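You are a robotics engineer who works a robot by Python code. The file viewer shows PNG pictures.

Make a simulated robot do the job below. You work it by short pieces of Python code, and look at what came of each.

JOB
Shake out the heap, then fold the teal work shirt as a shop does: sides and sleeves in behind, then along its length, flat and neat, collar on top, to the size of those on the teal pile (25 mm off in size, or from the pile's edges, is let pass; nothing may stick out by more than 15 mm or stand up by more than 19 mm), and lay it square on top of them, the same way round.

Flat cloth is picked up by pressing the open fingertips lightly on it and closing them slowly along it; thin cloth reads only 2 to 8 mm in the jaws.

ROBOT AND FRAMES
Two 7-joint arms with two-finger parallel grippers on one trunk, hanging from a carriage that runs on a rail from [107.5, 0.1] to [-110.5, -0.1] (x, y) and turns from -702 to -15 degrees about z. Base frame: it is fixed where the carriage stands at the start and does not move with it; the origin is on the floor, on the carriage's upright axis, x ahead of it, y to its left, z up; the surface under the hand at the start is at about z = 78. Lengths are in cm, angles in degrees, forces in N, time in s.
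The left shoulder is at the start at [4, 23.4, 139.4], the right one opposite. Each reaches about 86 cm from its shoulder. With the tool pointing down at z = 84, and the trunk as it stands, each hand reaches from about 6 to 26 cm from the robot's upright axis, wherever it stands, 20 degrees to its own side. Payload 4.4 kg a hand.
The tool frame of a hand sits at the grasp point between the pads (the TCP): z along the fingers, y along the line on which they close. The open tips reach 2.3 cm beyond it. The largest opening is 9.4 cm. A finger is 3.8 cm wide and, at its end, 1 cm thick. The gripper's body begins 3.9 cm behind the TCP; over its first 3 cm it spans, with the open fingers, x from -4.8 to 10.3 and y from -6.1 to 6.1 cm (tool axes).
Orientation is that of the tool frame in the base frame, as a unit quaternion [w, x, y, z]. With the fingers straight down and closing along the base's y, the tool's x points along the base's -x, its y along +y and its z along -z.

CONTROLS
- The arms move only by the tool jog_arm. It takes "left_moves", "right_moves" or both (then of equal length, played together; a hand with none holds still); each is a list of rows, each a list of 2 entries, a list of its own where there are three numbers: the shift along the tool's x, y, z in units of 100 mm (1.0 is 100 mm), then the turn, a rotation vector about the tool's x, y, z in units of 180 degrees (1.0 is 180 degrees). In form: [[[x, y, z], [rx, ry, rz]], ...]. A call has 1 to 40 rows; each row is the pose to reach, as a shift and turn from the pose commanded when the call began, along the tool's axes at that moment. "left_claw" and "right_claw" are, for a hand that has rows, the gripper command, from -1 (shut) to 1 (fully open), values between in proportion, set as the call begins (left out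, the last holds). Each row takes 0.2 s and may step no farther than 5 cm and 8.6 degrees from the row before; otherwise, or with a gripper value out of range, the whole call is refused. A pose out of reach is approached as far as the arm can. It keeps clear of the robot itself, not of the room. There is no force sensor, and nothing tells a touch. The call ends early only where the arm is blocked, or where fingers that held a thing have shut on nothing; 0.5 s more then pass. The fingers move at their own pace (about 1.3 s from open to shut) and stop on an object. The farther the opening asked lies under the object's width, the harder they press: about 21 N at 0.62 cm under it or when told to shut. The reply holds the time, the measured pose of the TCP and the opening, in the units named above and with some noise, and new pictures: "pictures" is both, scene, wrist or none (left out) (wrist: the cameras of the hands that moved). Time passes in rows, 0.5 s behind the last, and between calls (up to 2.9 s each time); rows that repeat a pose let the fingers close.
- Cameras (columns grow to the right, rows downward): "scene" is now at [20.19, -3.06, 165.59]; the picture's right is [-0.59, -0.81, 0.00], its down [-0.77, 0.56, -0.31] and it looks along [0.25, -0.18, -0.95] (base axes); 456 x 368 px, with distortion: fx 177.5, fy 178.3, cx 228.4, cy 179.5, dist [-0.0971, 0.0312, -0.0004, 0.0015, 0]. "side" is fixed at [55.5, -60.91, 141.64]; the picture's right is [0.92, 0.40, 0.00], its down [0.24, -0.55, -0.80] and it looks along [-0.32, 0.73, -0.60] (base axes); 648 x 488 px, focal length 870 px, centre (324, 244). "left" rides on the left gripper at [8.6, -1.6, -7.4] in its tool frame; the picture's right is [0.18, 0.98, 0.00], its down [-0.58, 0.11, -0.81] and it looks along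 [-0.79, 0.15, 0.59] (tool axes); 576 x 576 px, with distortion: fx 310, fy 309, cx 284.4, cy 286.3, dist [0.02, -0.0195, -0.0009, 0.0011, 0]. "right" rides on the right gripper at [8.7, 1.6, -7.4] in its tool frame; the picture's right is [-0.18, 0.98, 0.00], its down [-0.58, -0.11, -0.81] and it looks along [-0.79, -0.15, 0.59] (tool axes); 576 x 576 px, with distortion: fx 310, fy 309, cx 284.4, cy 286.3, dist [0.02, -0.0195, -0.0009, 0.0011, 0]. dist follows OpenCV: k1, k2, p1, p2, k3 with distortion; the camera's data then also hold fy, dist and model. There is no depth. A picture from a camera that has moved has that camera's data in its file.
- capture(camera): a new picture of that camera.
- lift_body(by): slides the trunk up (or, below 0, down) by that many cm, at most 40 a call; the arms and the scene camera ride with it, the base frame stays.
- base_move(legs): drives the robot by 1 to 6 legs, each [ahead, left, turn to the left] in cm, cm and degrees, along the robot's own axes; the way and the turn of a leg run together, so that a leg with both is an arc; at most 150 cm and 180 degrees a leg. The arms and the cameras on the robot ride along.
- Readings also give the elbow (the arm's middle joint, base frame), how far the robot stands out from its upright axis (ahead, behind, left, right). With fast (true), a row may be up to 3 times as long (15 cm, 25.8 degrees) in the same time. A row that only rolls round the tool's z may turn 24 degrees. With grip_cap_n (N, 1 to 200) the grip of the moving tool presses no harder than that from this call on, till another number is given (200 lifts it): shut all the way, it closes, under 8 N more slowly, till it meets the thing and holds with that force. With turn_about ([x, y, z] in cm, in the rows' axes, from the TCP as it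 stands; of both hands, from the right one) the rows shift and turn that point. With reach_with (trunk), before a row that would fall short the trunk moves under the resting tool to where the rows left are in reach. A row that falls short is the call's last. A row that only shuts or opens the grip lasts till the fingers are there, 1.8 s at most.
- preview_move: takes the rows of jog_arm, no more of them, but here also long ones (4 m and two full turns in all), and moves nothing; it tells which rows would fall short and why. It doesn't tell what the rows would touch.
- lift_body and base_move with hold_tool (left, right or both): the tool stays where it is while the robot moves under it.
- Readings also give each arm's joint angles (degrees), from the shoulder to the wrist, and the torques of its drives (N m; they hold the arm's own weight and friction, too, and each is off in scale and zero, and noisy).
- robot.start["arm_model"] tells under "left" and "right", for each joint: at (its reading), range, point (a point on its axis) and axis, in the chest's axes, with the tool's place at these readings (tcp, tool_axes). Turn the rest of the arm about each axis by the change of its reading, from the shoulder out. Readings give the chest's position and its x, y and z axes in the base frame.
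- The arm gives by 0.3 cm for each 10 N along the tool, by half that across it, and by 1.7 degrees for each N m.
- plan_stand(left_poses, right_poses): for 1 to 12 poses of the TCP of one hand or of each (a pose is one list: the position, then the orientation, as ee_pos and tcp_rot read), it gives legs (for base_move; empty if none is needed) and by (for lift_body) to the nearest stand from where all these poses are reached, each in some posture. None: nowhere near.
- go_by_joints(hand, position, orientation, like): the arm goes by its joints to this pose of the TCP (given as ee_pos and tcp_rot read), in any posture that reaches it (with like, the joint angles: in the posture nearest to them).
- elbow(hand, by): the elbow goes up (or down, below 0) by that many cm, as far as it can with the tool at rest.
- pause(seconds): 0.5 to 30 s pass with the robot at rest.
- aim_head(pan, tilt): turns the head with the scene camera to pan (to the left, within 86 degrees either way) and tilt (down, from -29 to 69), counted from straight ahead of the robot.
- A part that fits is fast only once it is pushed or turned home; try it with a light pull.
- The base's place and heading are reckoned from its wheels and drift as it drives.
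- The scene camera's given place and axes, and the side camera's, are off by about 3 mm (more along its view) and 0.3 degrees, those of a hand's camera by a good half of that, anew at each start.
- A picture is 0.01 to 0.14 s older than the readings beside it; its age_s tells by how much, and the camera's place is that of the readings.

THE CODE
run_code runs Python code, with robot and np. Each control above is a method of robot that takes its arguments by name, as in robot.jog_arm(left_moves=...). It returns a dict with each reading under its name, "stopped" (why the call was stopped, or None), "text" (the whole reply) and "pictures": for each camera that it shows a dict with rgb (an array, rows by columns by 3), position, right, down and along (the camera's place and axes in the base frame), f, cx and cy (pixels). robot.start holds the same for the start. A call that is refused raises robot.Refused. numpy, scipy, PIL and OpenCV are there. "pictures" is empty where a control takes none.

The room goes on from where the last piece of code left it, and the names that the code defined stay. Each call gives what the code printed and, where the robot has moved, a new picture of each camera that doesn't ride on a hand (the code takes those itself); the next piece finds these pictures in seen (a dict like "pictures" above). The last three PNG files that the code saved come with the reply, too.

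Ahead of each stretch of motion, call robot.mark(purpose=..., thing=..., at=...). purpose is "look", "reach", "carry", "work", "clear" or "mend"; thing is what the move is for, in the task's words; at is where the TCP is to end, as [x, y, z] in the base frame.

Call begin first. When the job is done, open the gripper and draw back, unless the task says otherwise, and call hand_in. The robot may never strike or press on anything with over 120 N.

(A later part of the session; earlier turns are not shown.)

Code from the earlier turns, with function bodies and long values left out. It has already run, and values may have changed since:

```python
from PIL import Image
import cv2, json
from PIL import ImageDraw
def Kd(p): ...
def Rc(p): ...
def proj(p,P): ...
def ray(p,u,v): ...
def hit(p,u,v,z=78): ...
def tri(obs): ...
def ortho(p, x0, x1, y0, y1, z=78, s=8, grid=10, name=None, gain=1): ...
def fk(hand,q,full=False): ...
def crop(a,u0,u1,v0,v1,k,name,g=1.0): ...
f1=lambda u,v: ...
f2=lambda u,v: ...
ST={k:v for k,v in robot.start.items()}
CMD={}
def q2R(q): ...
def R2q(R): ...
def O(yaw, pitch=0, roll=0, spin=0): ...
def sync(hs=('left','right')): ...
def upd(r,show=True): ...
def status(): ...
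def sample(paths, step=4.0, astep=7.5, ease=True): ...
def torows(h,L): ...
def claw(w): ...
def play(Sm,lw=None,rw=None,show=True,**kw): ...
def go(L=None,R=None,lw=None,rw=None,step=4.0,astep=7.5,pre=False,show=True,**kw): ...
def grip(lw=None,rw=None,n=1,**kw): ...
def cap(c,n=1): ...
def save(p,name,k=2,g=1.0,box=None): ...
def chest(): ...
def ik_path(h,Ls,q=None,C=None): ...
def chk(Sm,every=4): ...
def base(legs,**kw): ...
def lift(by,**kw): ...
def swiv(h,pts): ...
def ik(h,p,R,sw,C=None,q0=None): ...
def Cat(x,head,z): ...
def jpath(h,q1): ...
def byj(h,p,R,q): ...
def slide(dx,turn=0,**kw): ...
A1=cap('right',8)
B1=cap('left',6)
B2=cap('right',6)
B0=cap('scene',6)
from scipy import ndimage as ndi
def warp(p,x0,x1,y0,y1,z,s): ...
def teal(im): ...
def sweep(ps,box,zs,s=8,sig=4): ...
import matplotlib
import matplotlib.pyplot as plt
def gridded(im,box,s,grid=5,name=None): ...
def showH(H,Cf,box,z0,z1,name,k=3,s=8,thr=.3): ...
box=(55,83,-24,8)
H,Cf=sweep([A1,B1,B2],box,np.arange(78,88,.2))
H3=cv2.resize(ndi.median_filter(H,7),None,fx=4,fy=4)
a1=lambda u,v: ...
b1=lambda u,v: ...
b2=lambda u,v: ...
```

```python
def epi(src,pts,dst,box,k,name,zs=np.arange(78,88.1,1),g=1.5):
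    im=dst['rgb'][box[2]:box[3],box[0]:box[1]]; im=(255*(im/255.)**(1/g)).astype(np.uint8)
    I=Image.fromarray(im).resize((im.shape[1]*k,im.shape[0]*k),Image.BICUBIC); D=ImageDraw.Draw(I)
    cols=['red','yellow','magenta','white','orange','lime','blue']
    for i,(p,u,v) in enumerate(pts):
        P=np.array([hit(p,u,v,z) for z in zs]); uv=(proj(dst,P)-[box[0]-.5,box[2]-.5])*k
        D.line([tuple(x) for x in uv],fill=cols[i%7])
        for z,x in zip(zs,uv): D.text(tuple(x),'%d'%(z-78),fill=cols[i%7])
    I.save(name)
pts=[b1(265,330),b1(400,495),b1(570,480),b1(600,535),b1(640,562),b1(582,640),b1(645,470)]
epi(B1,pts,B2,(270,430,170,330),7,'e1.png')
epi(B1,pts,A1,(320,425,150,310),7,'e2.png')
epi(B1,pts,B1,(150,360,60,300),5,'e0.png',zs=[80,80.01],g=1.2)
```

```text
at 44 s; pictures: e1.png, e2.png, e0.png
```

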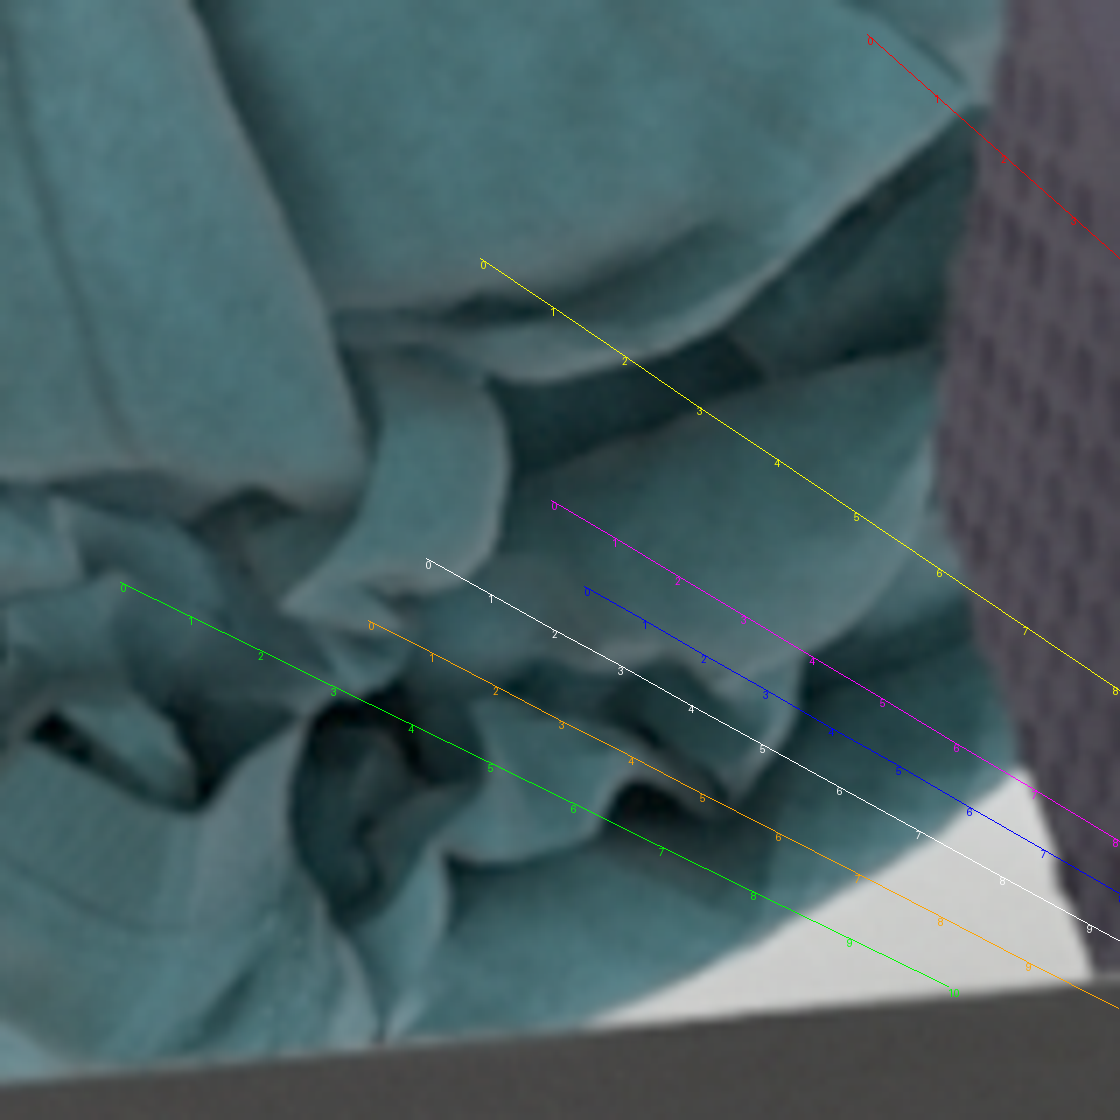

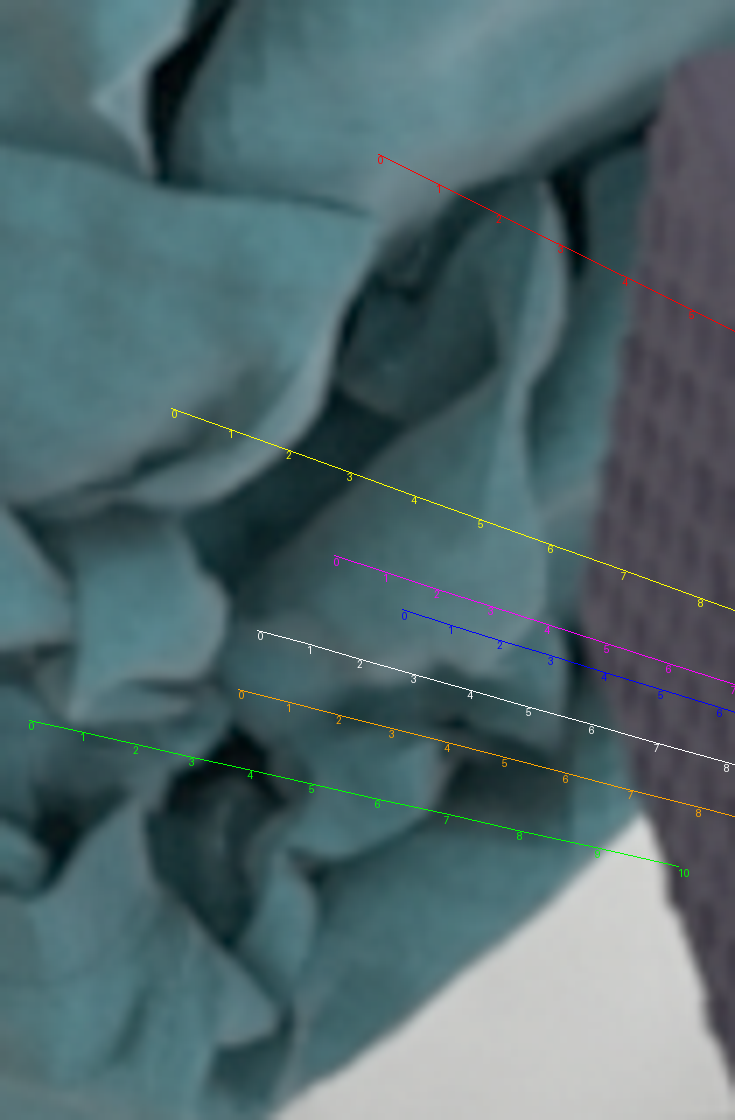

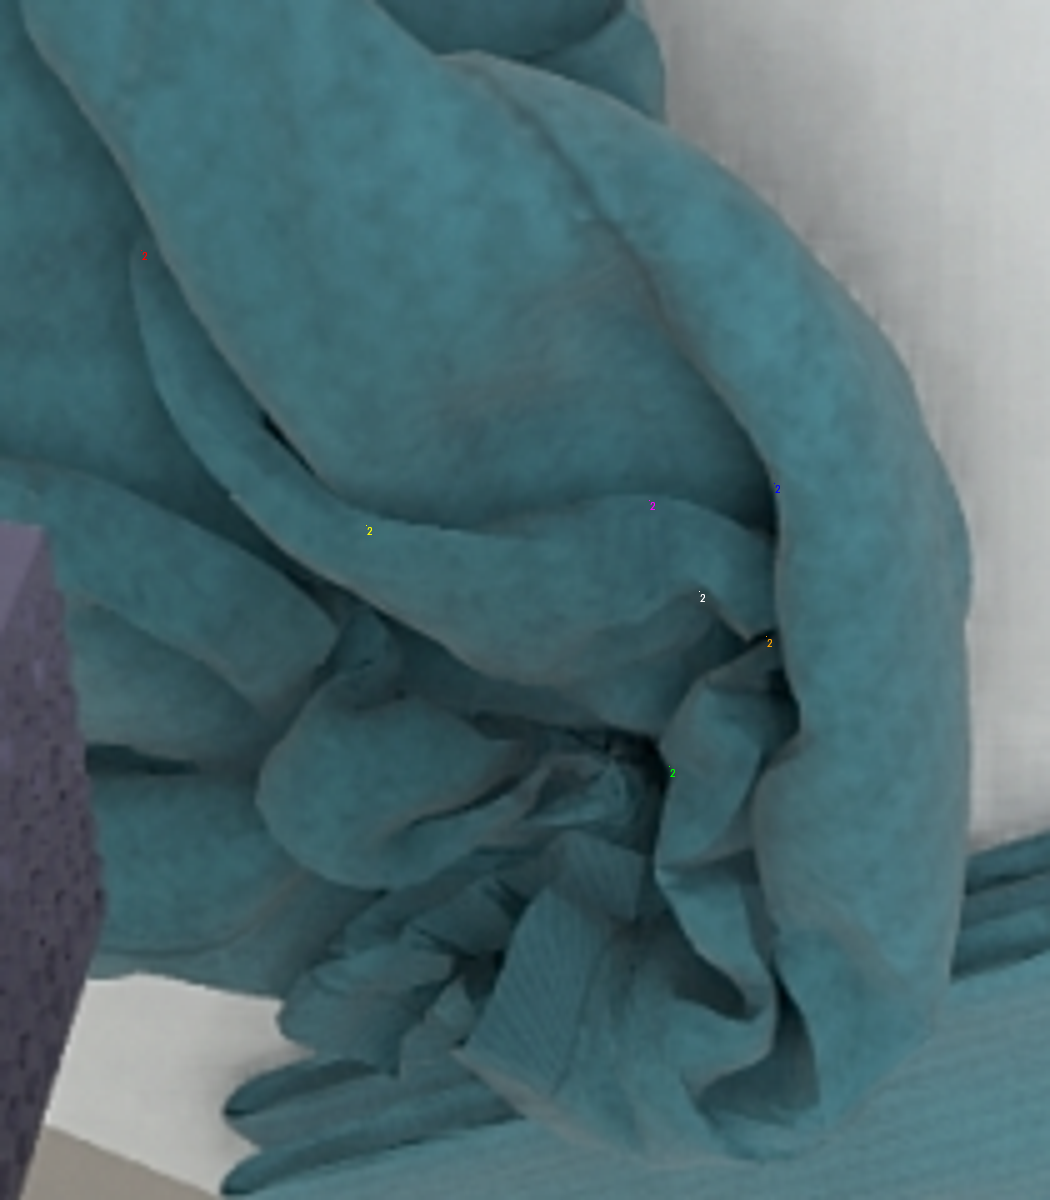

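```python
print(hit(*b1(400,495),83.5).round(1),hit(*b1(480,500),83).round(1),hit(*b1(570,480),82).round(1),hit(*b1(600,535),82.3).round(1))
robot.mark(purpose='reach',thing='left shoulder of the teal work shirt',at=[67.3,-1.6,82.4])
Sm=sample({'left':[([66.3,-1.6,90],O(15,8)),([67.3,-1.6,82.4],O(15,8))]},step=3.5); chk(Sm)
play(Sm,lw=4.6)
p1=cap('left'); save(p1,'l.png',1.5,1.2)
p2=cap('right',3); save(p2,'r.png',3,1.5,box=(120,510,0,340))
```

```text
[65.4 -3.1 83.5] [67.  -1.9 83. ] [68.5 -0.3 82. ] [70.3 -0.6 82.3]
left max elbow y 25.0 max err 0.02 end q [ -2. -14.   4.  83. -19. -74.  39.] elbow [ 36.4  11.  106.9]
t 47.1 stopped None base [24.82, 0.03, -25.4] chest z 143.35 out [48.0, 9.0, 30.0, 39.0]
  left [67.37, -1.53, 82.4] cmd [67.3 -1.6 82.4] z [ 0.14  0.03 -0.99] x [-0.96 -0.25 -0.14] w 4.64 elb [37.5, 13.4, 106.3] q [-2.4, -9.0, -1.9, 83.5, -14.9, -75.7, 44.4]
  right [62.0, -20.03, 97.01] cmd [ 62. -20.  97.] z [ 0.  0. -1.] x [-0.64 -0.76 -0.  ] w 9.35 elb [40.4, -43.4, 120.7] q [51.6, 18.9, -90.0, 92.6, 52.8, -79.9, 1.8]
at 47 s; pictures: scene, side, l.png, r.png
```

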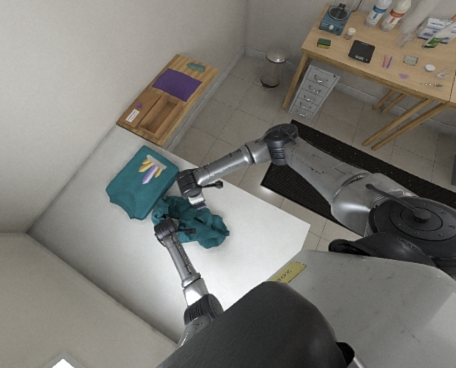

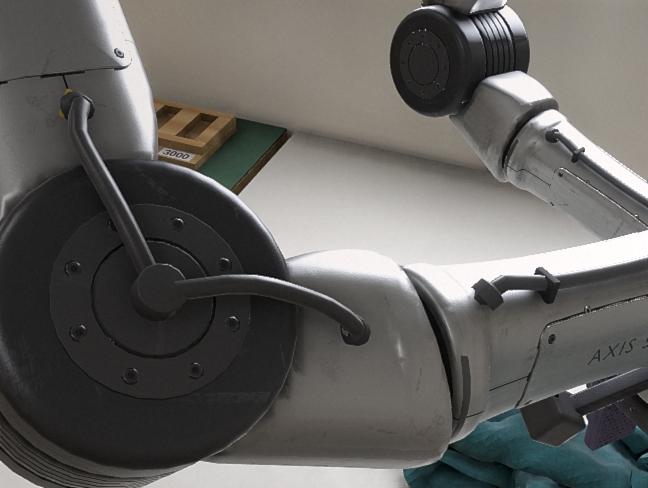

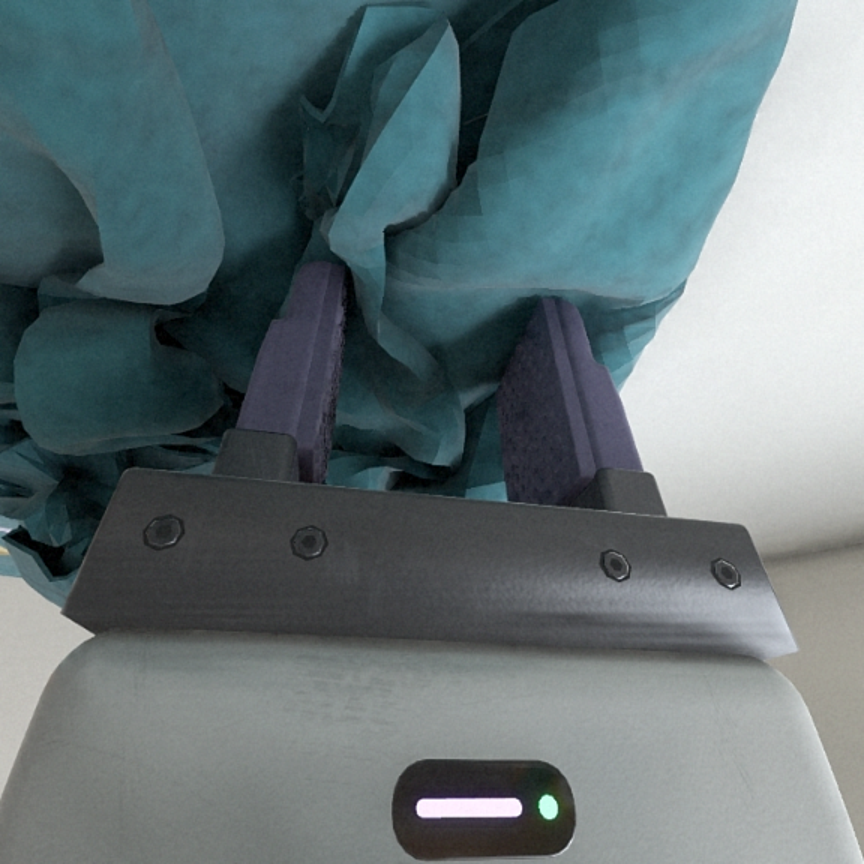

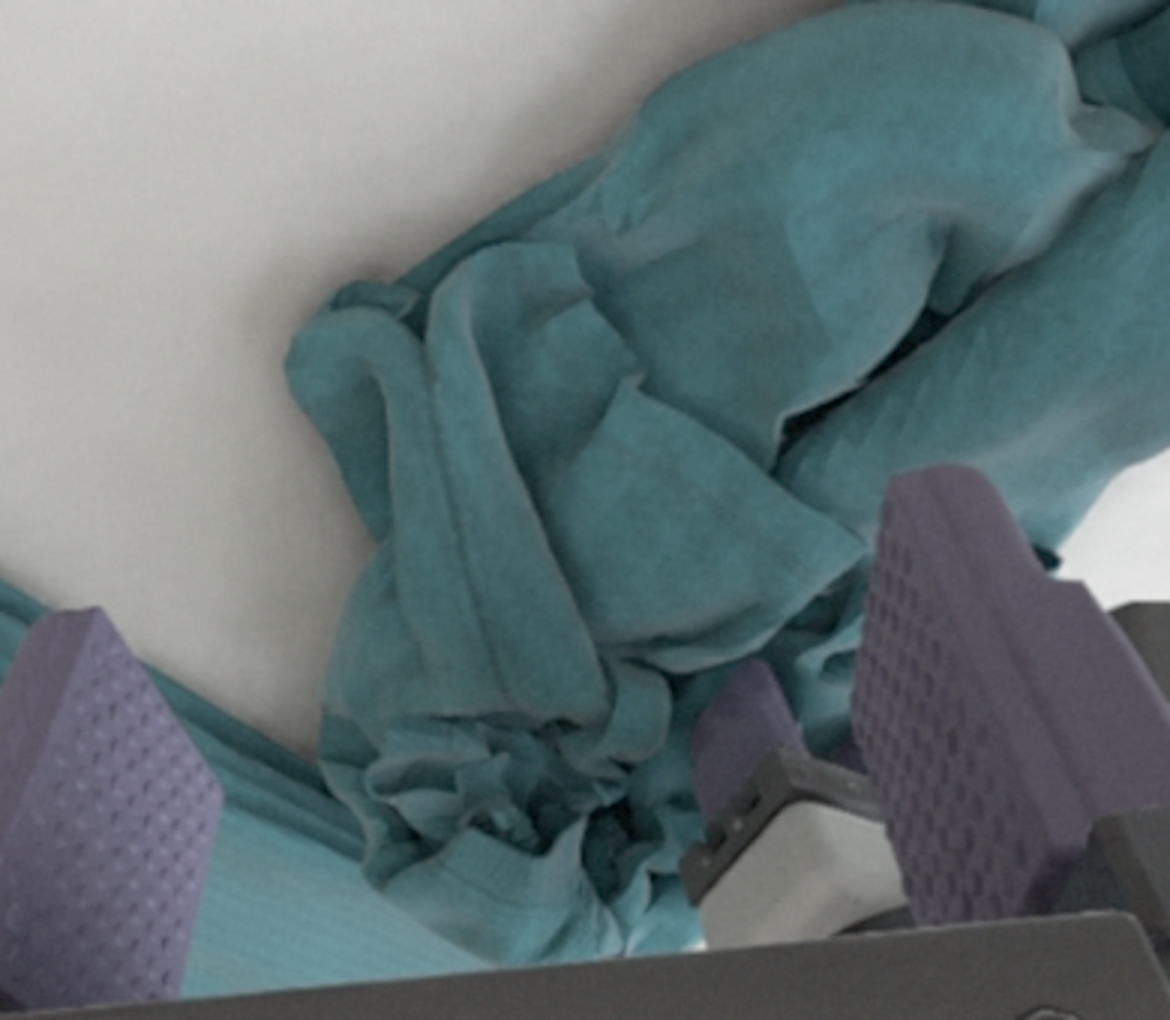

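```python
robot.mark(purpose='work',thing='left shoulder of the teal work shirt: draw it out',at=[65,9,92])
grip(lw=0)
go(L=[([66.5,1,89],O(10,12)),([65,9,92],O(0,18))],step=3)
p1=cap('left'); save(p1,'l.png',1.5,1.2)
C2=cap('right',4); save(C2,'r.png',3,1.5,box=(120,510,0,340))
C0=cap('scene',6); ortho(C0,35,90,-35,20,z=81,s=18,grid=5,name='o.png',gain=1.4)
```

```text
t 48.6 stopped None base [24.82, 0.03, -25.4] chest z 143.35 out [48.0, 9.0, 30.0, 39.0]
  left [67.4, -1.6, 82.47] cmd [67.3 -1.6 82.4] z [ 0.14  0.03 -0.99] x [-0.96 -0.25 -0.14] w 0.8 elb [37.5, 13.4, 106.3] q [-2.3, -9.1, -1.9, 83.6, -14.8, -75.8, 44.4]
  right [62.0, -20.04, 97.01] cmd [ 62. -20.  97.] z [ 0.  0. -1.] x [-0.64 -0.76 -0.  ] w 9.35 elb [40.4, -43.4, 120.7] q [51.6, 18.9, -90.0, 92.6, 52.8, -79.9, 1.8]
t 50.5 stopped None base [24.82, 0.03, -25.4] chest z 143.37 out [48.0, 10.0, 30.0, 39.0]
  left [65.05, 8.95, 92.0] cmd [65.  9. 92.] z [ 0.31  0.   -0.95] x [-0.95  0.   -0.31] w 0.8 elb [31.4, 24.7, 106.9] q [-18.3, 2.6, -2.6, 114.8, -7.0, -80.7, 29.1]
  right [61.99, -20.04, 97.01] cmd [ 62. -20.  97.] z [ 0.  0. -1.] x [-0.64 -0.76 -0.  ] w 9.35 elb [40.3, -43.4, 120.7] q [51.6, 18.9, -90.0, 92.6, 52.8, -79.9, 1.8]
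at 53 s; pictures: scene, side, l.png, r.png, o.png
```

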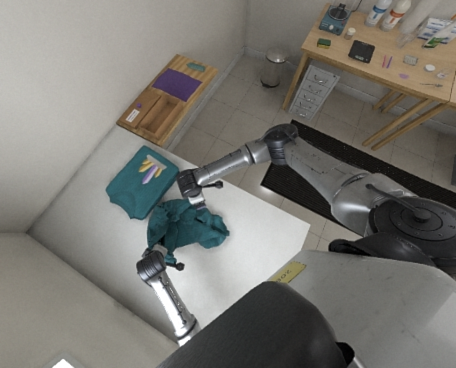

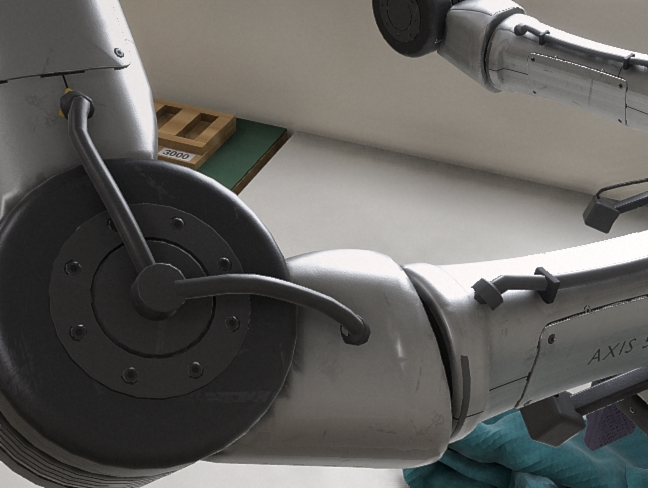

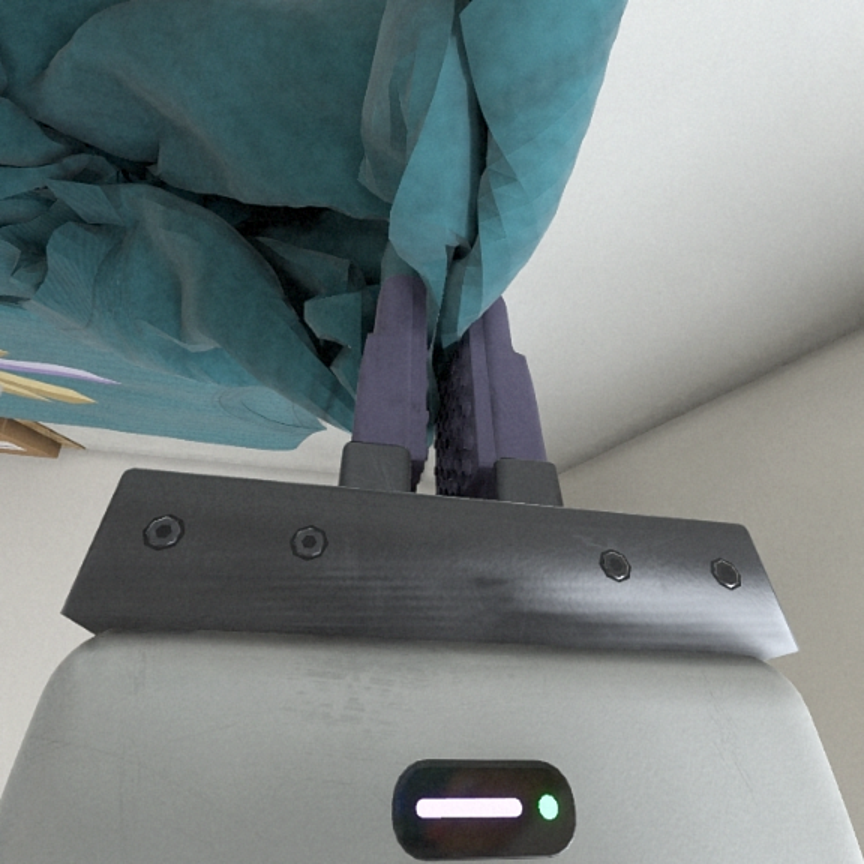

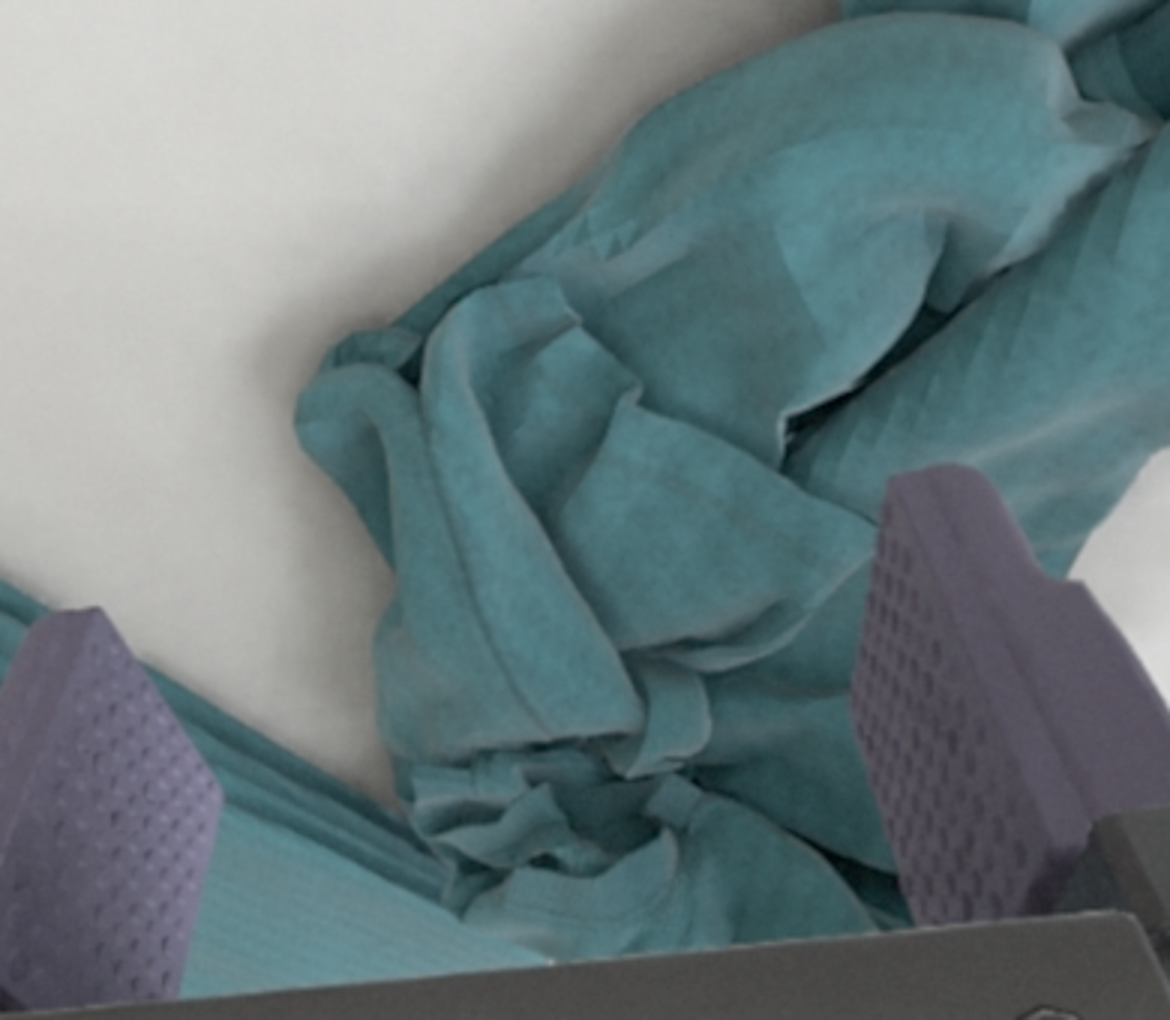

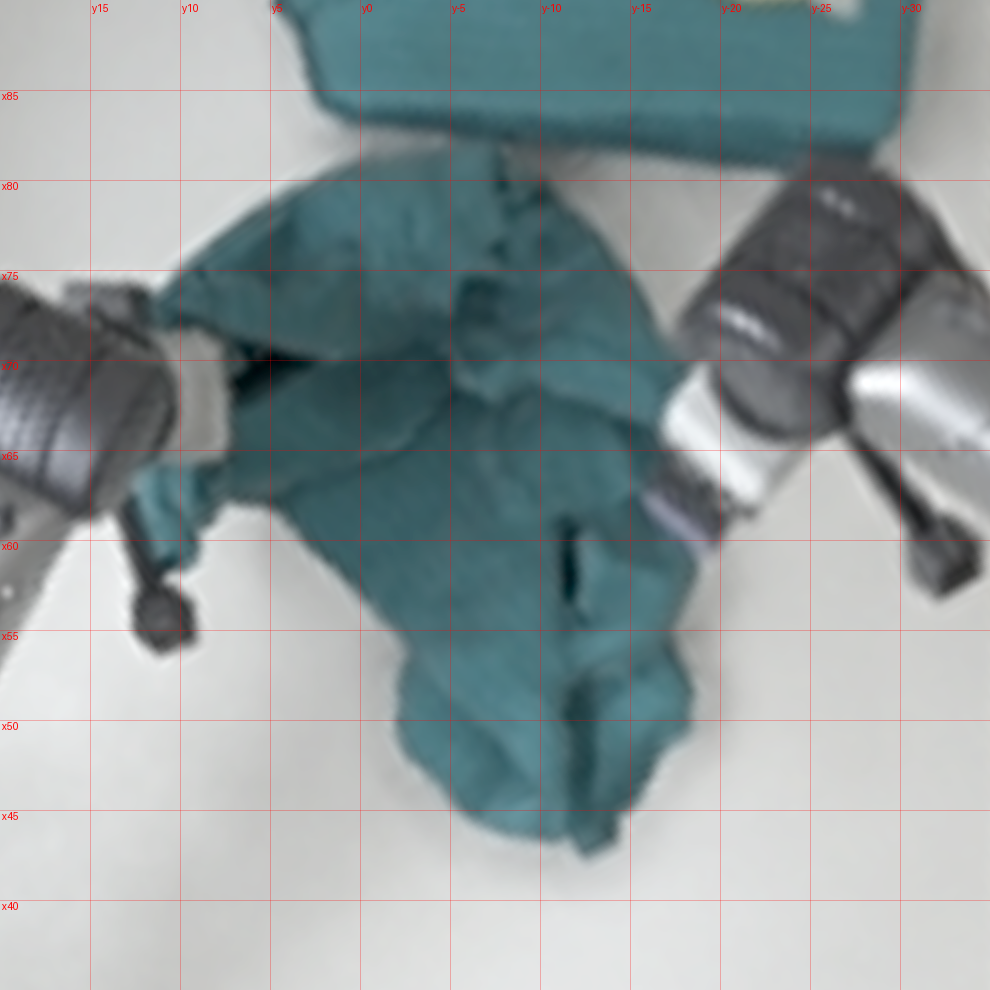

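```python
c2=lambda u,v:(C2,u/3+120-.5,v/3-.5)
print(hit(*c2(548,738),83.1).round(1),hit(*c2(640,725),83.6).round(1),hit(*c2(450,755),82.5).round(1))
P=(hit(*c2(548,738),83.1)+hit(*c2(640,725),83.6))/2; P[2]=83.0; P[:2]+=[-.2,-.3]
robot.mark(purpose='reach',thing='right shoulder of the teal work shirt',at=P.tolist())
Sm=sample({'right':[(P+[-1,-1,8],O(-35,8)),(P,O(-35,8))]},step=3.5); chk(Sm)
play(Sm,rw=4.4)
p1=cap('right'); save(p1,'r.png',1.5,1.4)
```

```text
[ 71.5 -10.1  83.1] [68.8 -8.6 83.6] [ 74.7 -11.7  82.5]
right max elbow y -22.1 max err 0.05 end q [ 36. -13. -77.  39.  28. -63.  71.] elbow [ 43.  -22.1 114.9]
t 56.3 stopped None base [24.81, 0.03, -25.4] chest z 143.43 out [49.0, 10.0, 30.0, 30.0]
  left [65.07, 8.91, 91.98] cmd [65.  9. 92.] z [ 0.31  0.   -0.95] x [-0.95  0.   -0.31] w 0.8 elb [31.4, 24.6, 106.9] q [-18.2, 2.6, -2.6, 114.7, -7.0, -80.6, 29.1]
  right [69.97, -9.68, 83.02] cmd [69.9 -9.6 83. ] z [ 0.11 -0.08 -0.99] x [-0.81  0.56 -0.14] w 4.45 elb [43.0, -21.9, 114.9] q [36.1, -12.9, -75.9, 38.7, 27.3, -62.5, 70.3]
at 56 s; pictures: scene, side, r.png
```

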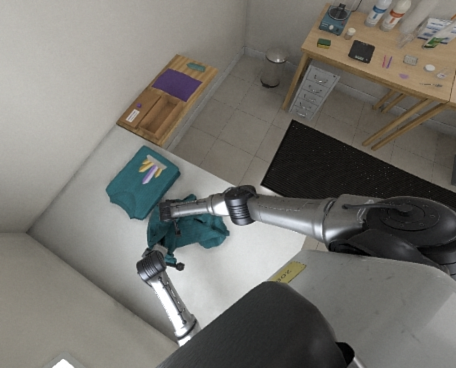

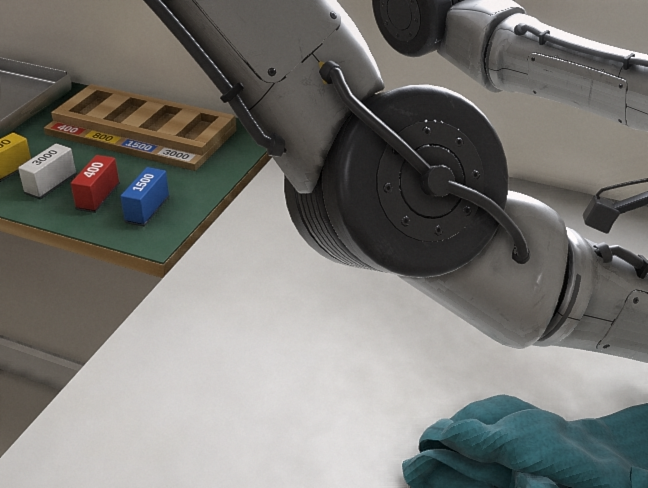

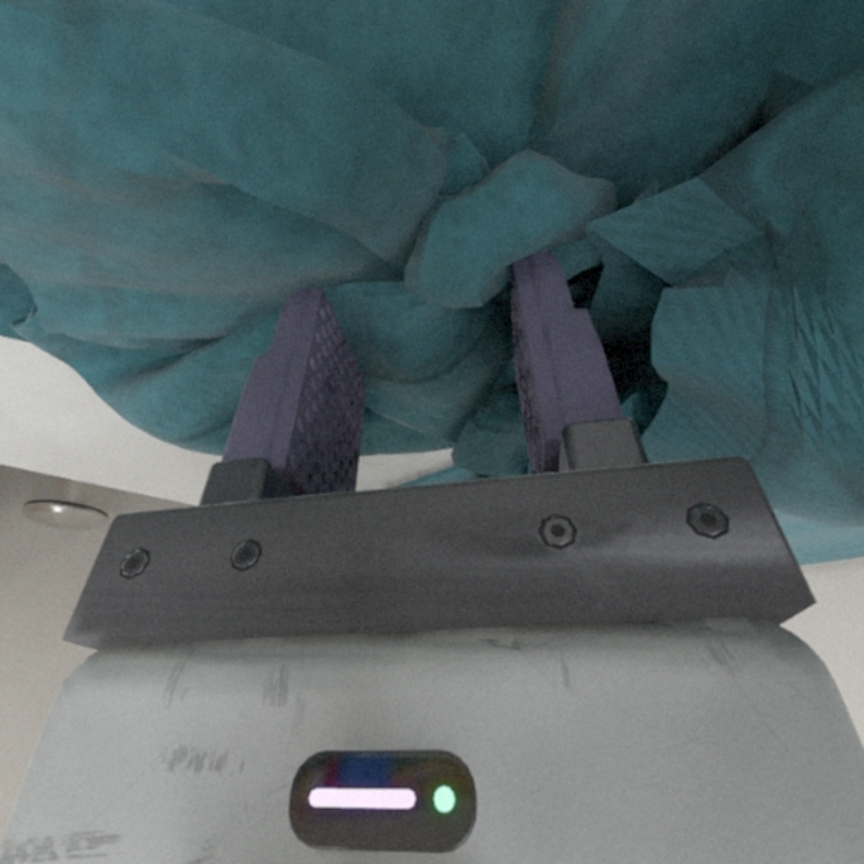

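```python
go(R=[(CMD['right'][0]+[0,0,-.6],None)],rw=0,show=False)
grip(rw=0)
```

```text
t 58.4 stopped None base [24.82, 0.03, -25.4] chest z 143.42 out [49.0, 10.0, 30.0, 30.0]
  left [65.08, 8.93, 91.99] cmd [65.  9. 92.] z [ 0.31  0.   -0.95] x [-0.95  0.   -0.31] w 0.8 elb [31.4, 24.6, 106.9] q [-18.2, 2.6, -2.6, 114.7, -7.0, -80.6, 29.1]
  right [69.97, -9.62, 82.53] cmd [69.9 -9.6 82.4] z [ 0.11 -0.08 -0.99] x [-0.81  0.57 -0.14] w 0.8 elb [43.0, -21.4, 115.0] q [35.9, -13.8, -75.8, 36.6, 27.0, -61.2, 70.2]
at 58 s; pictures: scene, side
```

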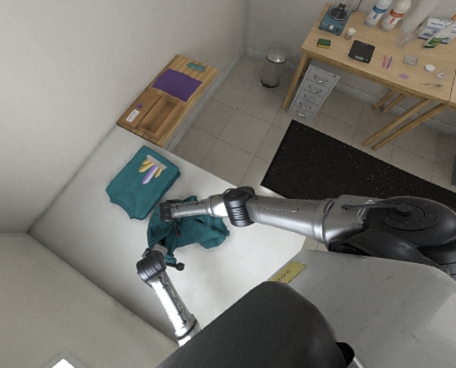

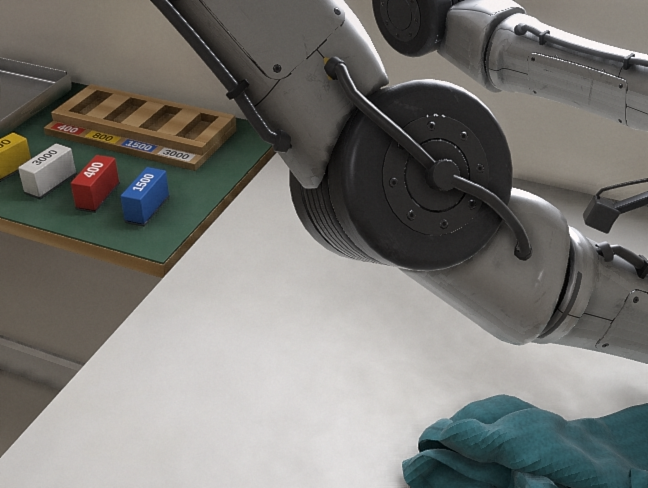

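```python
robot.mark(purpose='work',thing='teal work shirt: lift by the shoulders and shake it out',at=[50,-26,147])
Sm=sample({'left':[([67,10,96],O(-5,22)),([72,11,106],O(-15,32))],'right':[([69,-12,92],O(-20,15)),([71,-24,106],O(15,32))]},step=3.5); chk(Sm)
play(Sm)
p0=cap('scene',3); save(p0,'s.png',3,1.3)
```

```text
left max elbow y 29.8 max err 0.05 end q [-12.  14.   1. 131.   6. -87.  17.] elbow [ 38.4  29.8 107.3]
right max elbow y -23.5 max err 0.01 end q [ 52.  26. -79.  99.  38. -61.  35.] elbow [ 37.9 -47.3 122.5]
t 61.0 stopped None base [24.81, 0.03, -25.4] chest z 143.38 out [55.0, 9.0, 39.0, 44.0]
  left [72.01, 10.99, 105.99] cmd [ 72.  11. 106.] z [ 0.51 -0.13 -0.85] x [-0.82  0.22 -0.53] w 0.8 elb [38.4, 29.6, 107.2] q [-12.0, 13.9, 1.2, 130.9, 5.3, -87.6, 17.3]
  right [71.05, -23.96, 106.04] cmd [ 71. -24. 106.] z [ 0.51  0.13 -0.85] x [-0.82 -0.22 -0.53] w 0.68 elb [38.3, -47.5, 123.1] q [53.8, 26.3, -81.3, 99.2, 38.5, -60.4, 36.4]
at 61 s; pictures: scene, side, s.png
```

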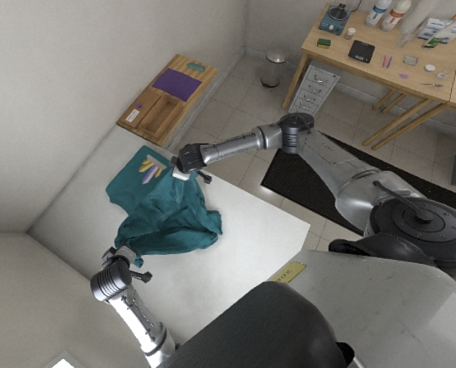

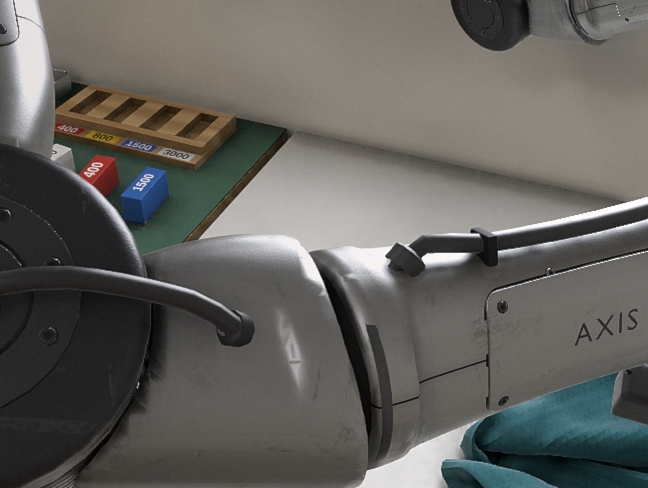

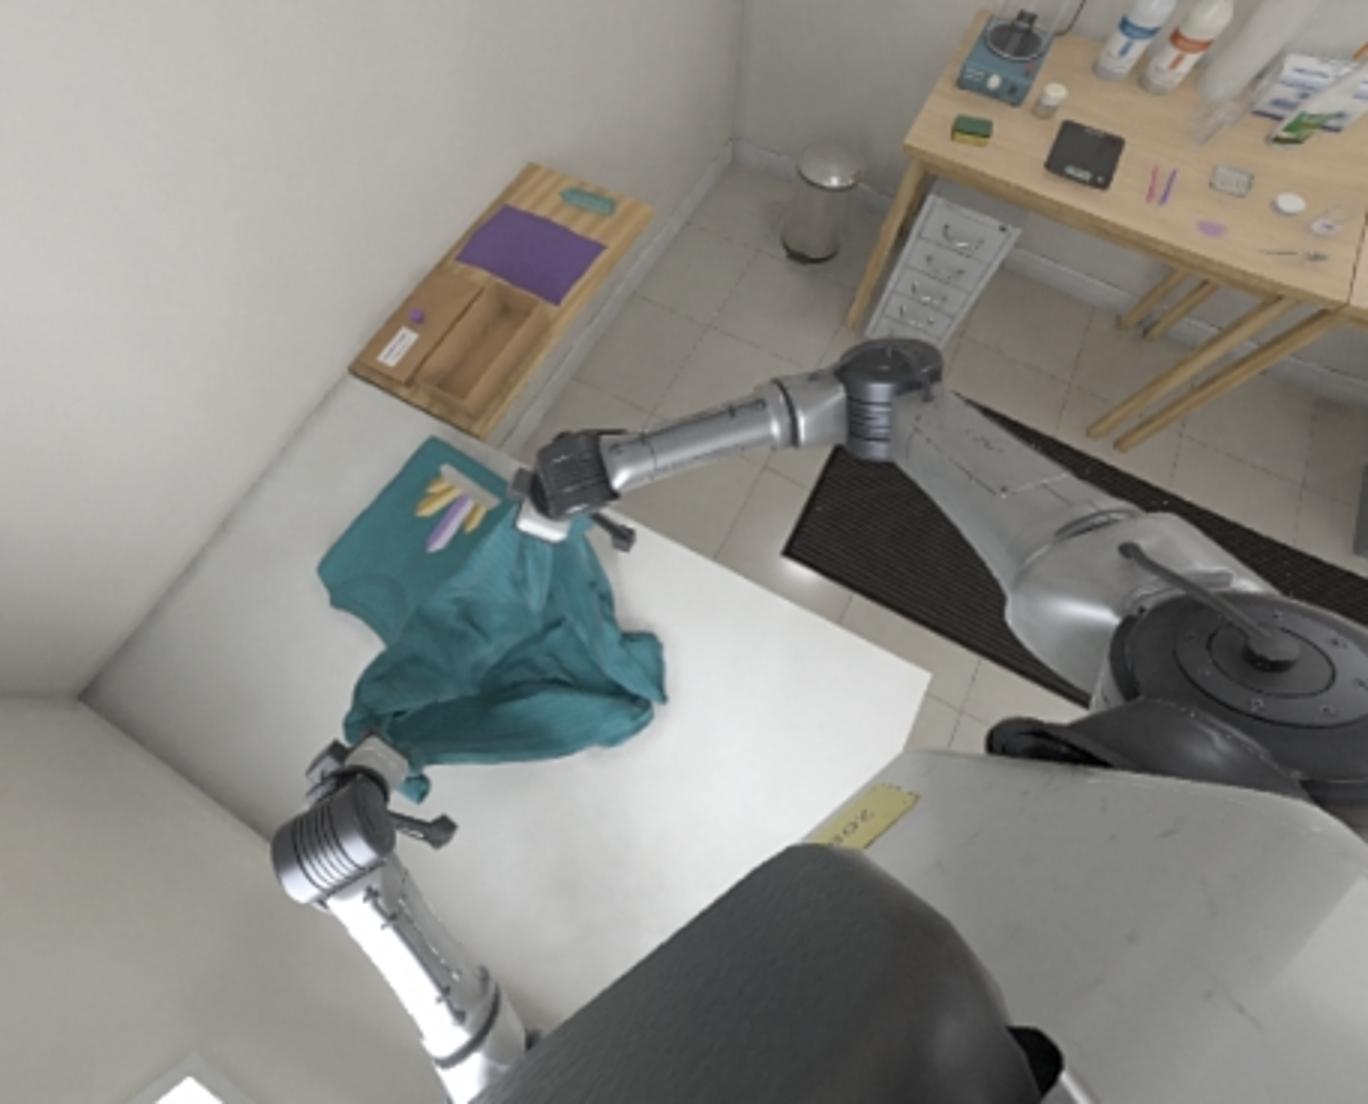

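```python
lift(19); slide(-30)
Sm=sample({'left':[([50,12,136],O(-20,50)),([52,12,148],O(-20,62))],'right':[([50,-28,136],O(20,50)),([52,-29,148],O(20,62))]},step=4); chk(Sm)
```

```text
t 65.2 stopped None base [24.82, 0.03, -25.4] chest z 162.41 out [55.0, 9.0, 39.0, 44.0]
  left [72.05, 10.96, 124.91] cmd [ 72.   11.  124.9] z [ 0.51 -0.13 -0.85] x [-0.82  0.22 -0.53] w 0.8 elb [38.5, 29.7, 126.2] q [-12.0, 14.1, 1.1, 130.6, 5.3, -87.4, 17.5]
  right [71.03, -24.03, 124.91] cmd [ 71.  -24.  124.9] z [ 0.51  0.14 -0.85] x [-0.82 -0.22 -0.53] w 0.68 elb [38.2, -47.6, 142.2] q [53.8, 26.4, -81.5, 99.0, 38.8, -60.0, 35.9]
t 67.5 stopped None base [-5.05, 0.1, -25.4] chest z 162.42 out [55.0, 9.0, 39.0, 44.0]
  left [42.05, 10.93, 125.02] cmd [ 42.   10.9 125. ] z [ 0.51 -0.13 -0.85] x [-0.82  0.22 -0.53] w 0.8 elb [8.5, 29.6, 126.3] q [-12.0, 14.1, 1.1, 130.8, 5.4, -87.6, 17.5]
  right [41.04, -24.09, 124.99] cmd [ 41.  -24.1 125. ] z [ 0.51  0.14 -0.85] x [-0.82 -0.22 -0.53] w 0.68 elb [8.3, -47.7, 142.2] q [53.8, 26.4, -81.4, 99.1, 38.8, -60.0, 36.0]
left max elbow y 30.9 max err 0.04 end q [ 10.  24.  10. 139.  18. -88.  14.] elbow [ 23.6  29.8 129.6]
right max elbow y -47.8 max err 0.03 end q [ 67.  29. -69.  96.  49. -42.  24.] elbow [ 10.9 -50.5 150.3]
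at 68 s; pictures: scene, side
```

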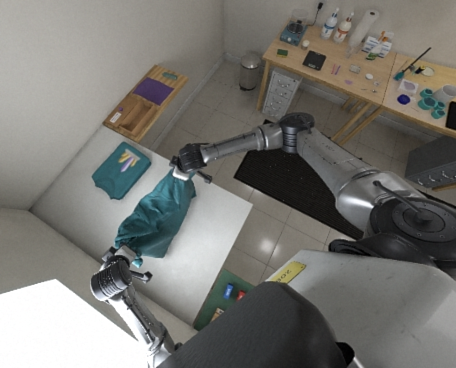

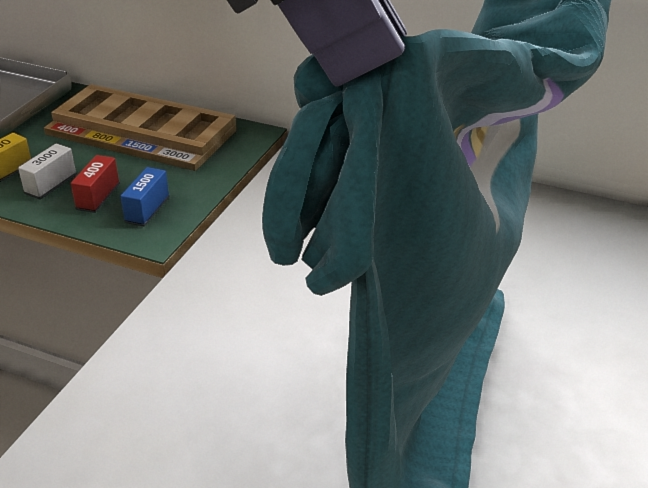

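```python
def simturn(h,pose,C0,C1,q=None,n=8):
    q=ST[h+'_joint angles'] if q is None else q; my=-99
    for t in np.linspace(0,1,n)[1:]:
        C=Cat(*(np.array(C0)*(1-t)+np.array(C1)*t)); o=ik_path(h,[pose],q,C)[0]; q=o[0]; my=max(my,o[1][1])
    print(h,'max elbow y %.1f'%my,q.round(0),o[1].round(1),round(o[2],2)); return q
def simpath(h,pts,q,C):
    old=CMD[h]; CMD[h]=(np.array(pts[0][0],float),pts[0][1]); Ls=sample({h:pts[1:]})[h]; CMD[h]=old
    o=ik_path(h,Ls,q,Cat(*C)); print(h,'max elbow y %.1f min elbow z %.1f err %.2f'%(max(x[1][1] for x in o),min(x[1][2] for x in o),max(x[2] for x in o)),'min q6 %.0f'%min(x[0][5] for x in o),o[-1][0].round(0),o[-1][1].round(1)); return o[-1][0]
q=simturn('left',CMD['left'],(-5,-25.4,162.4),(-5,-3,162.4))
q=simpath('left',[CMD['left'],([46,19,148],O(-20,62))],q,(-5,-3,162.4))
q=simturn('right',CMD['right'],(-5,-25.4,162.4),(-5,-3,162.4))
q=simpath('right',[CMD['right'],([46,-24,148],O(20,62))],q,(-5,-3,162.4))
```

```text
left max elbow y 29.2 [  5.   7. -20. 117.   3. -88.  10.] [  6.8  26.  125.5] 0.0
left max elbow y 31.5 min elbow z 125.6 err 0.04 min q6 -89 [ 19.  14.  -4. 135.  23. -88.   4.] [ 15.2  31.5 128.9]
right max elbow y -48.5 [ 45.  53. -76. 117.  31. -60.  53.] [ 14.4 -52.6 145.2] 0.0
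right max elbow y -53.0 min elbow z 145.8 err 0.04 min q6 -60 [ 56.  61. -63. 129.  29. -53.  54.] [ 14.2 -55.7 152. ]
at 68 s; pictures: none, as the robot has not moved
```

```python
base([[0,0,24]],hold_tool='both')
def elb(h,by):
    r=robot.elbow(hand=h,by=by); upd(r,False); status(); return r
elb('left',-2)
Sm=sample({'left':[([46,18,149],O(-20,62))],'right':[([46,-23,149],O(20,62))]},step=4); chk(Sm)
```

```text
t 73.4 stopped None base [-4.76, -0.21, -1.3] chest z 162.49 out [50.0, 9.0, 32.0, 60.0]
  left [42.02, 11.1, 124.98] cmd [ 42.   11.1 125. ] z [ 0.51 -0.13 -0.85] x [-0.83  0.21 -0.52] w 0.8 elb [6.6, 25.7, 125.7] q [6.4, 5.5, -20.7, 115.2, 2.6, -87.9, 9.6]
  right [41.1, -23.93, 124.97] cmd [ 41.1 -23.9 125. ] z [ 0.51  0.14 -0.85] x [-0.82 -0.23 -0.53] w 0.68 elb [14.99, -52.71, 145.6] q [43.6, 54.7, -75.1, 117.4, 30.2, -59.9, 54.1]
t 74.0 stopped None base [-4.76, -0.21, -1.3] chest z 162.49 out [50.0, 9.0, 32.0, 60.0]
  left [42.03, 11.11, 124.99] cmd [ 42.   11.1 125. ] z [ 0.51 -0.13 -0.85] x [-0.83  0.21 -0.52] w 0.8 elb [6.6, 25.7, 125.7] q [6.4, 5.5, -20.7, 115.3, 2.6, -87.9, 9.6]
  right [41.1, -23.93, 124.96] cmd [ 41.1 -23.9 125. ] z [ 0.51  0.14 -0.85] x [-0.82 -0.23 -0.53] w 0.68 elb [14.99, -52.71, 145.6] q [43.6, 54.7, -75.1, 117.4, 30.2, -59.9, 54.1]
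left max elbow y 30.1 max err 0.04 end q [ 21.  11.  -6. 134.  21. -90.   4.] elbow [ 15.9  30.1 129.4]
right max elbow y -53.1 max err 0.03 end q [ 56.  61. -62. 131.  30. -56.  56.] elbow [ 15.5 -55.5 152.5]
at 74 s; pictures: scene, side
```

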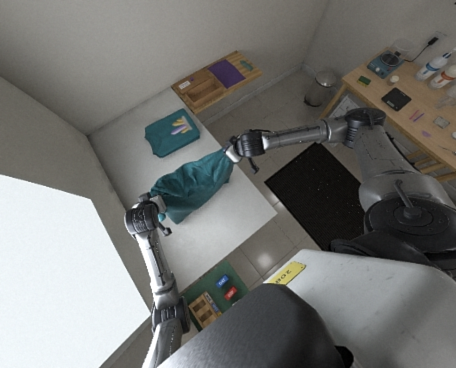

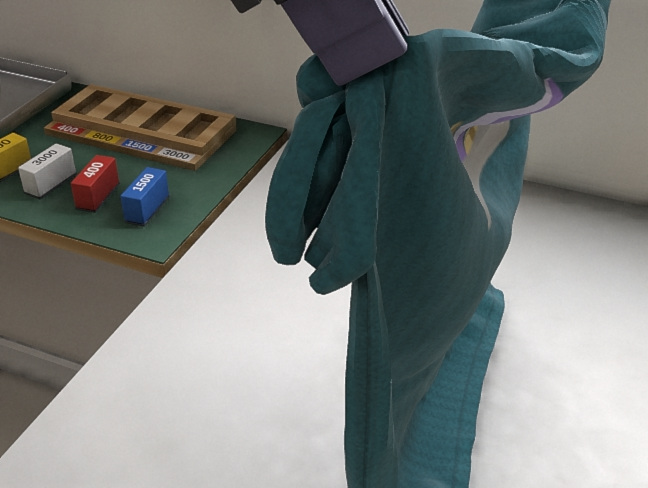

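```python
Sm=sample({'left':[([47,17,149],O(0,62))],'right':[([47,-24,149],O(10,62))]},step=4); chk(Sm)
if max(x[1][1] for x in ik_path('left',Sm['left']))<29:
    robot.mark(purpose='work',thing='teal work shirt: lift by the shoulders and shake it out',at=[47,17,149])
    play(Sm)
    p0=cap('scene',3); save(p0,'s.png',3,1.3)
    save(cap('left'),'l.png',1.3,1.2); save(cap('right'),'r.png',1.3,1.4)
```

```text
left max elbow y 25.8 max err 0.03 end q [ 23.   5. -14. 132.  -6. -93.  14.] elbow [ 16.8  25.2 129.2]
right max elbow y -53.0 max err 0.03 end q [ 56.  59. -61. 131.  24. -66.  63.] elbow [ 16.7 -54.5 151.6]
t 76.2 stopped None base [-4.76, -0.21, -1.3] chest z 162.43 out [56.0, 9.0, 32.0, 62.0]
  left [46.94, 17.0, 149.02] cmd [ 47.  17. 149.] z [ 0.89 -0.   -0.47] x [-0.47  0.   -0.89] w 0.8 elb [16.8, 25.2, 129.1] q [22.8, 4.5, -13.9, 132.4, -6.3, -93.2, 13.7]
  right [46.97, -24.02, 149.05] cmd [ 47. -24. 149.] z [ 0.87  0.16 -0.47] x [-0.46 -0.09 -0.88] w 0.68 elb [16.7, -54.5, 151.6] q [56.4, 58.8, -61.3, 130.9, 23.9, -65.5, 62.5]
at 78 s; pictures: scene, side, s.png, l.png, r.png
```

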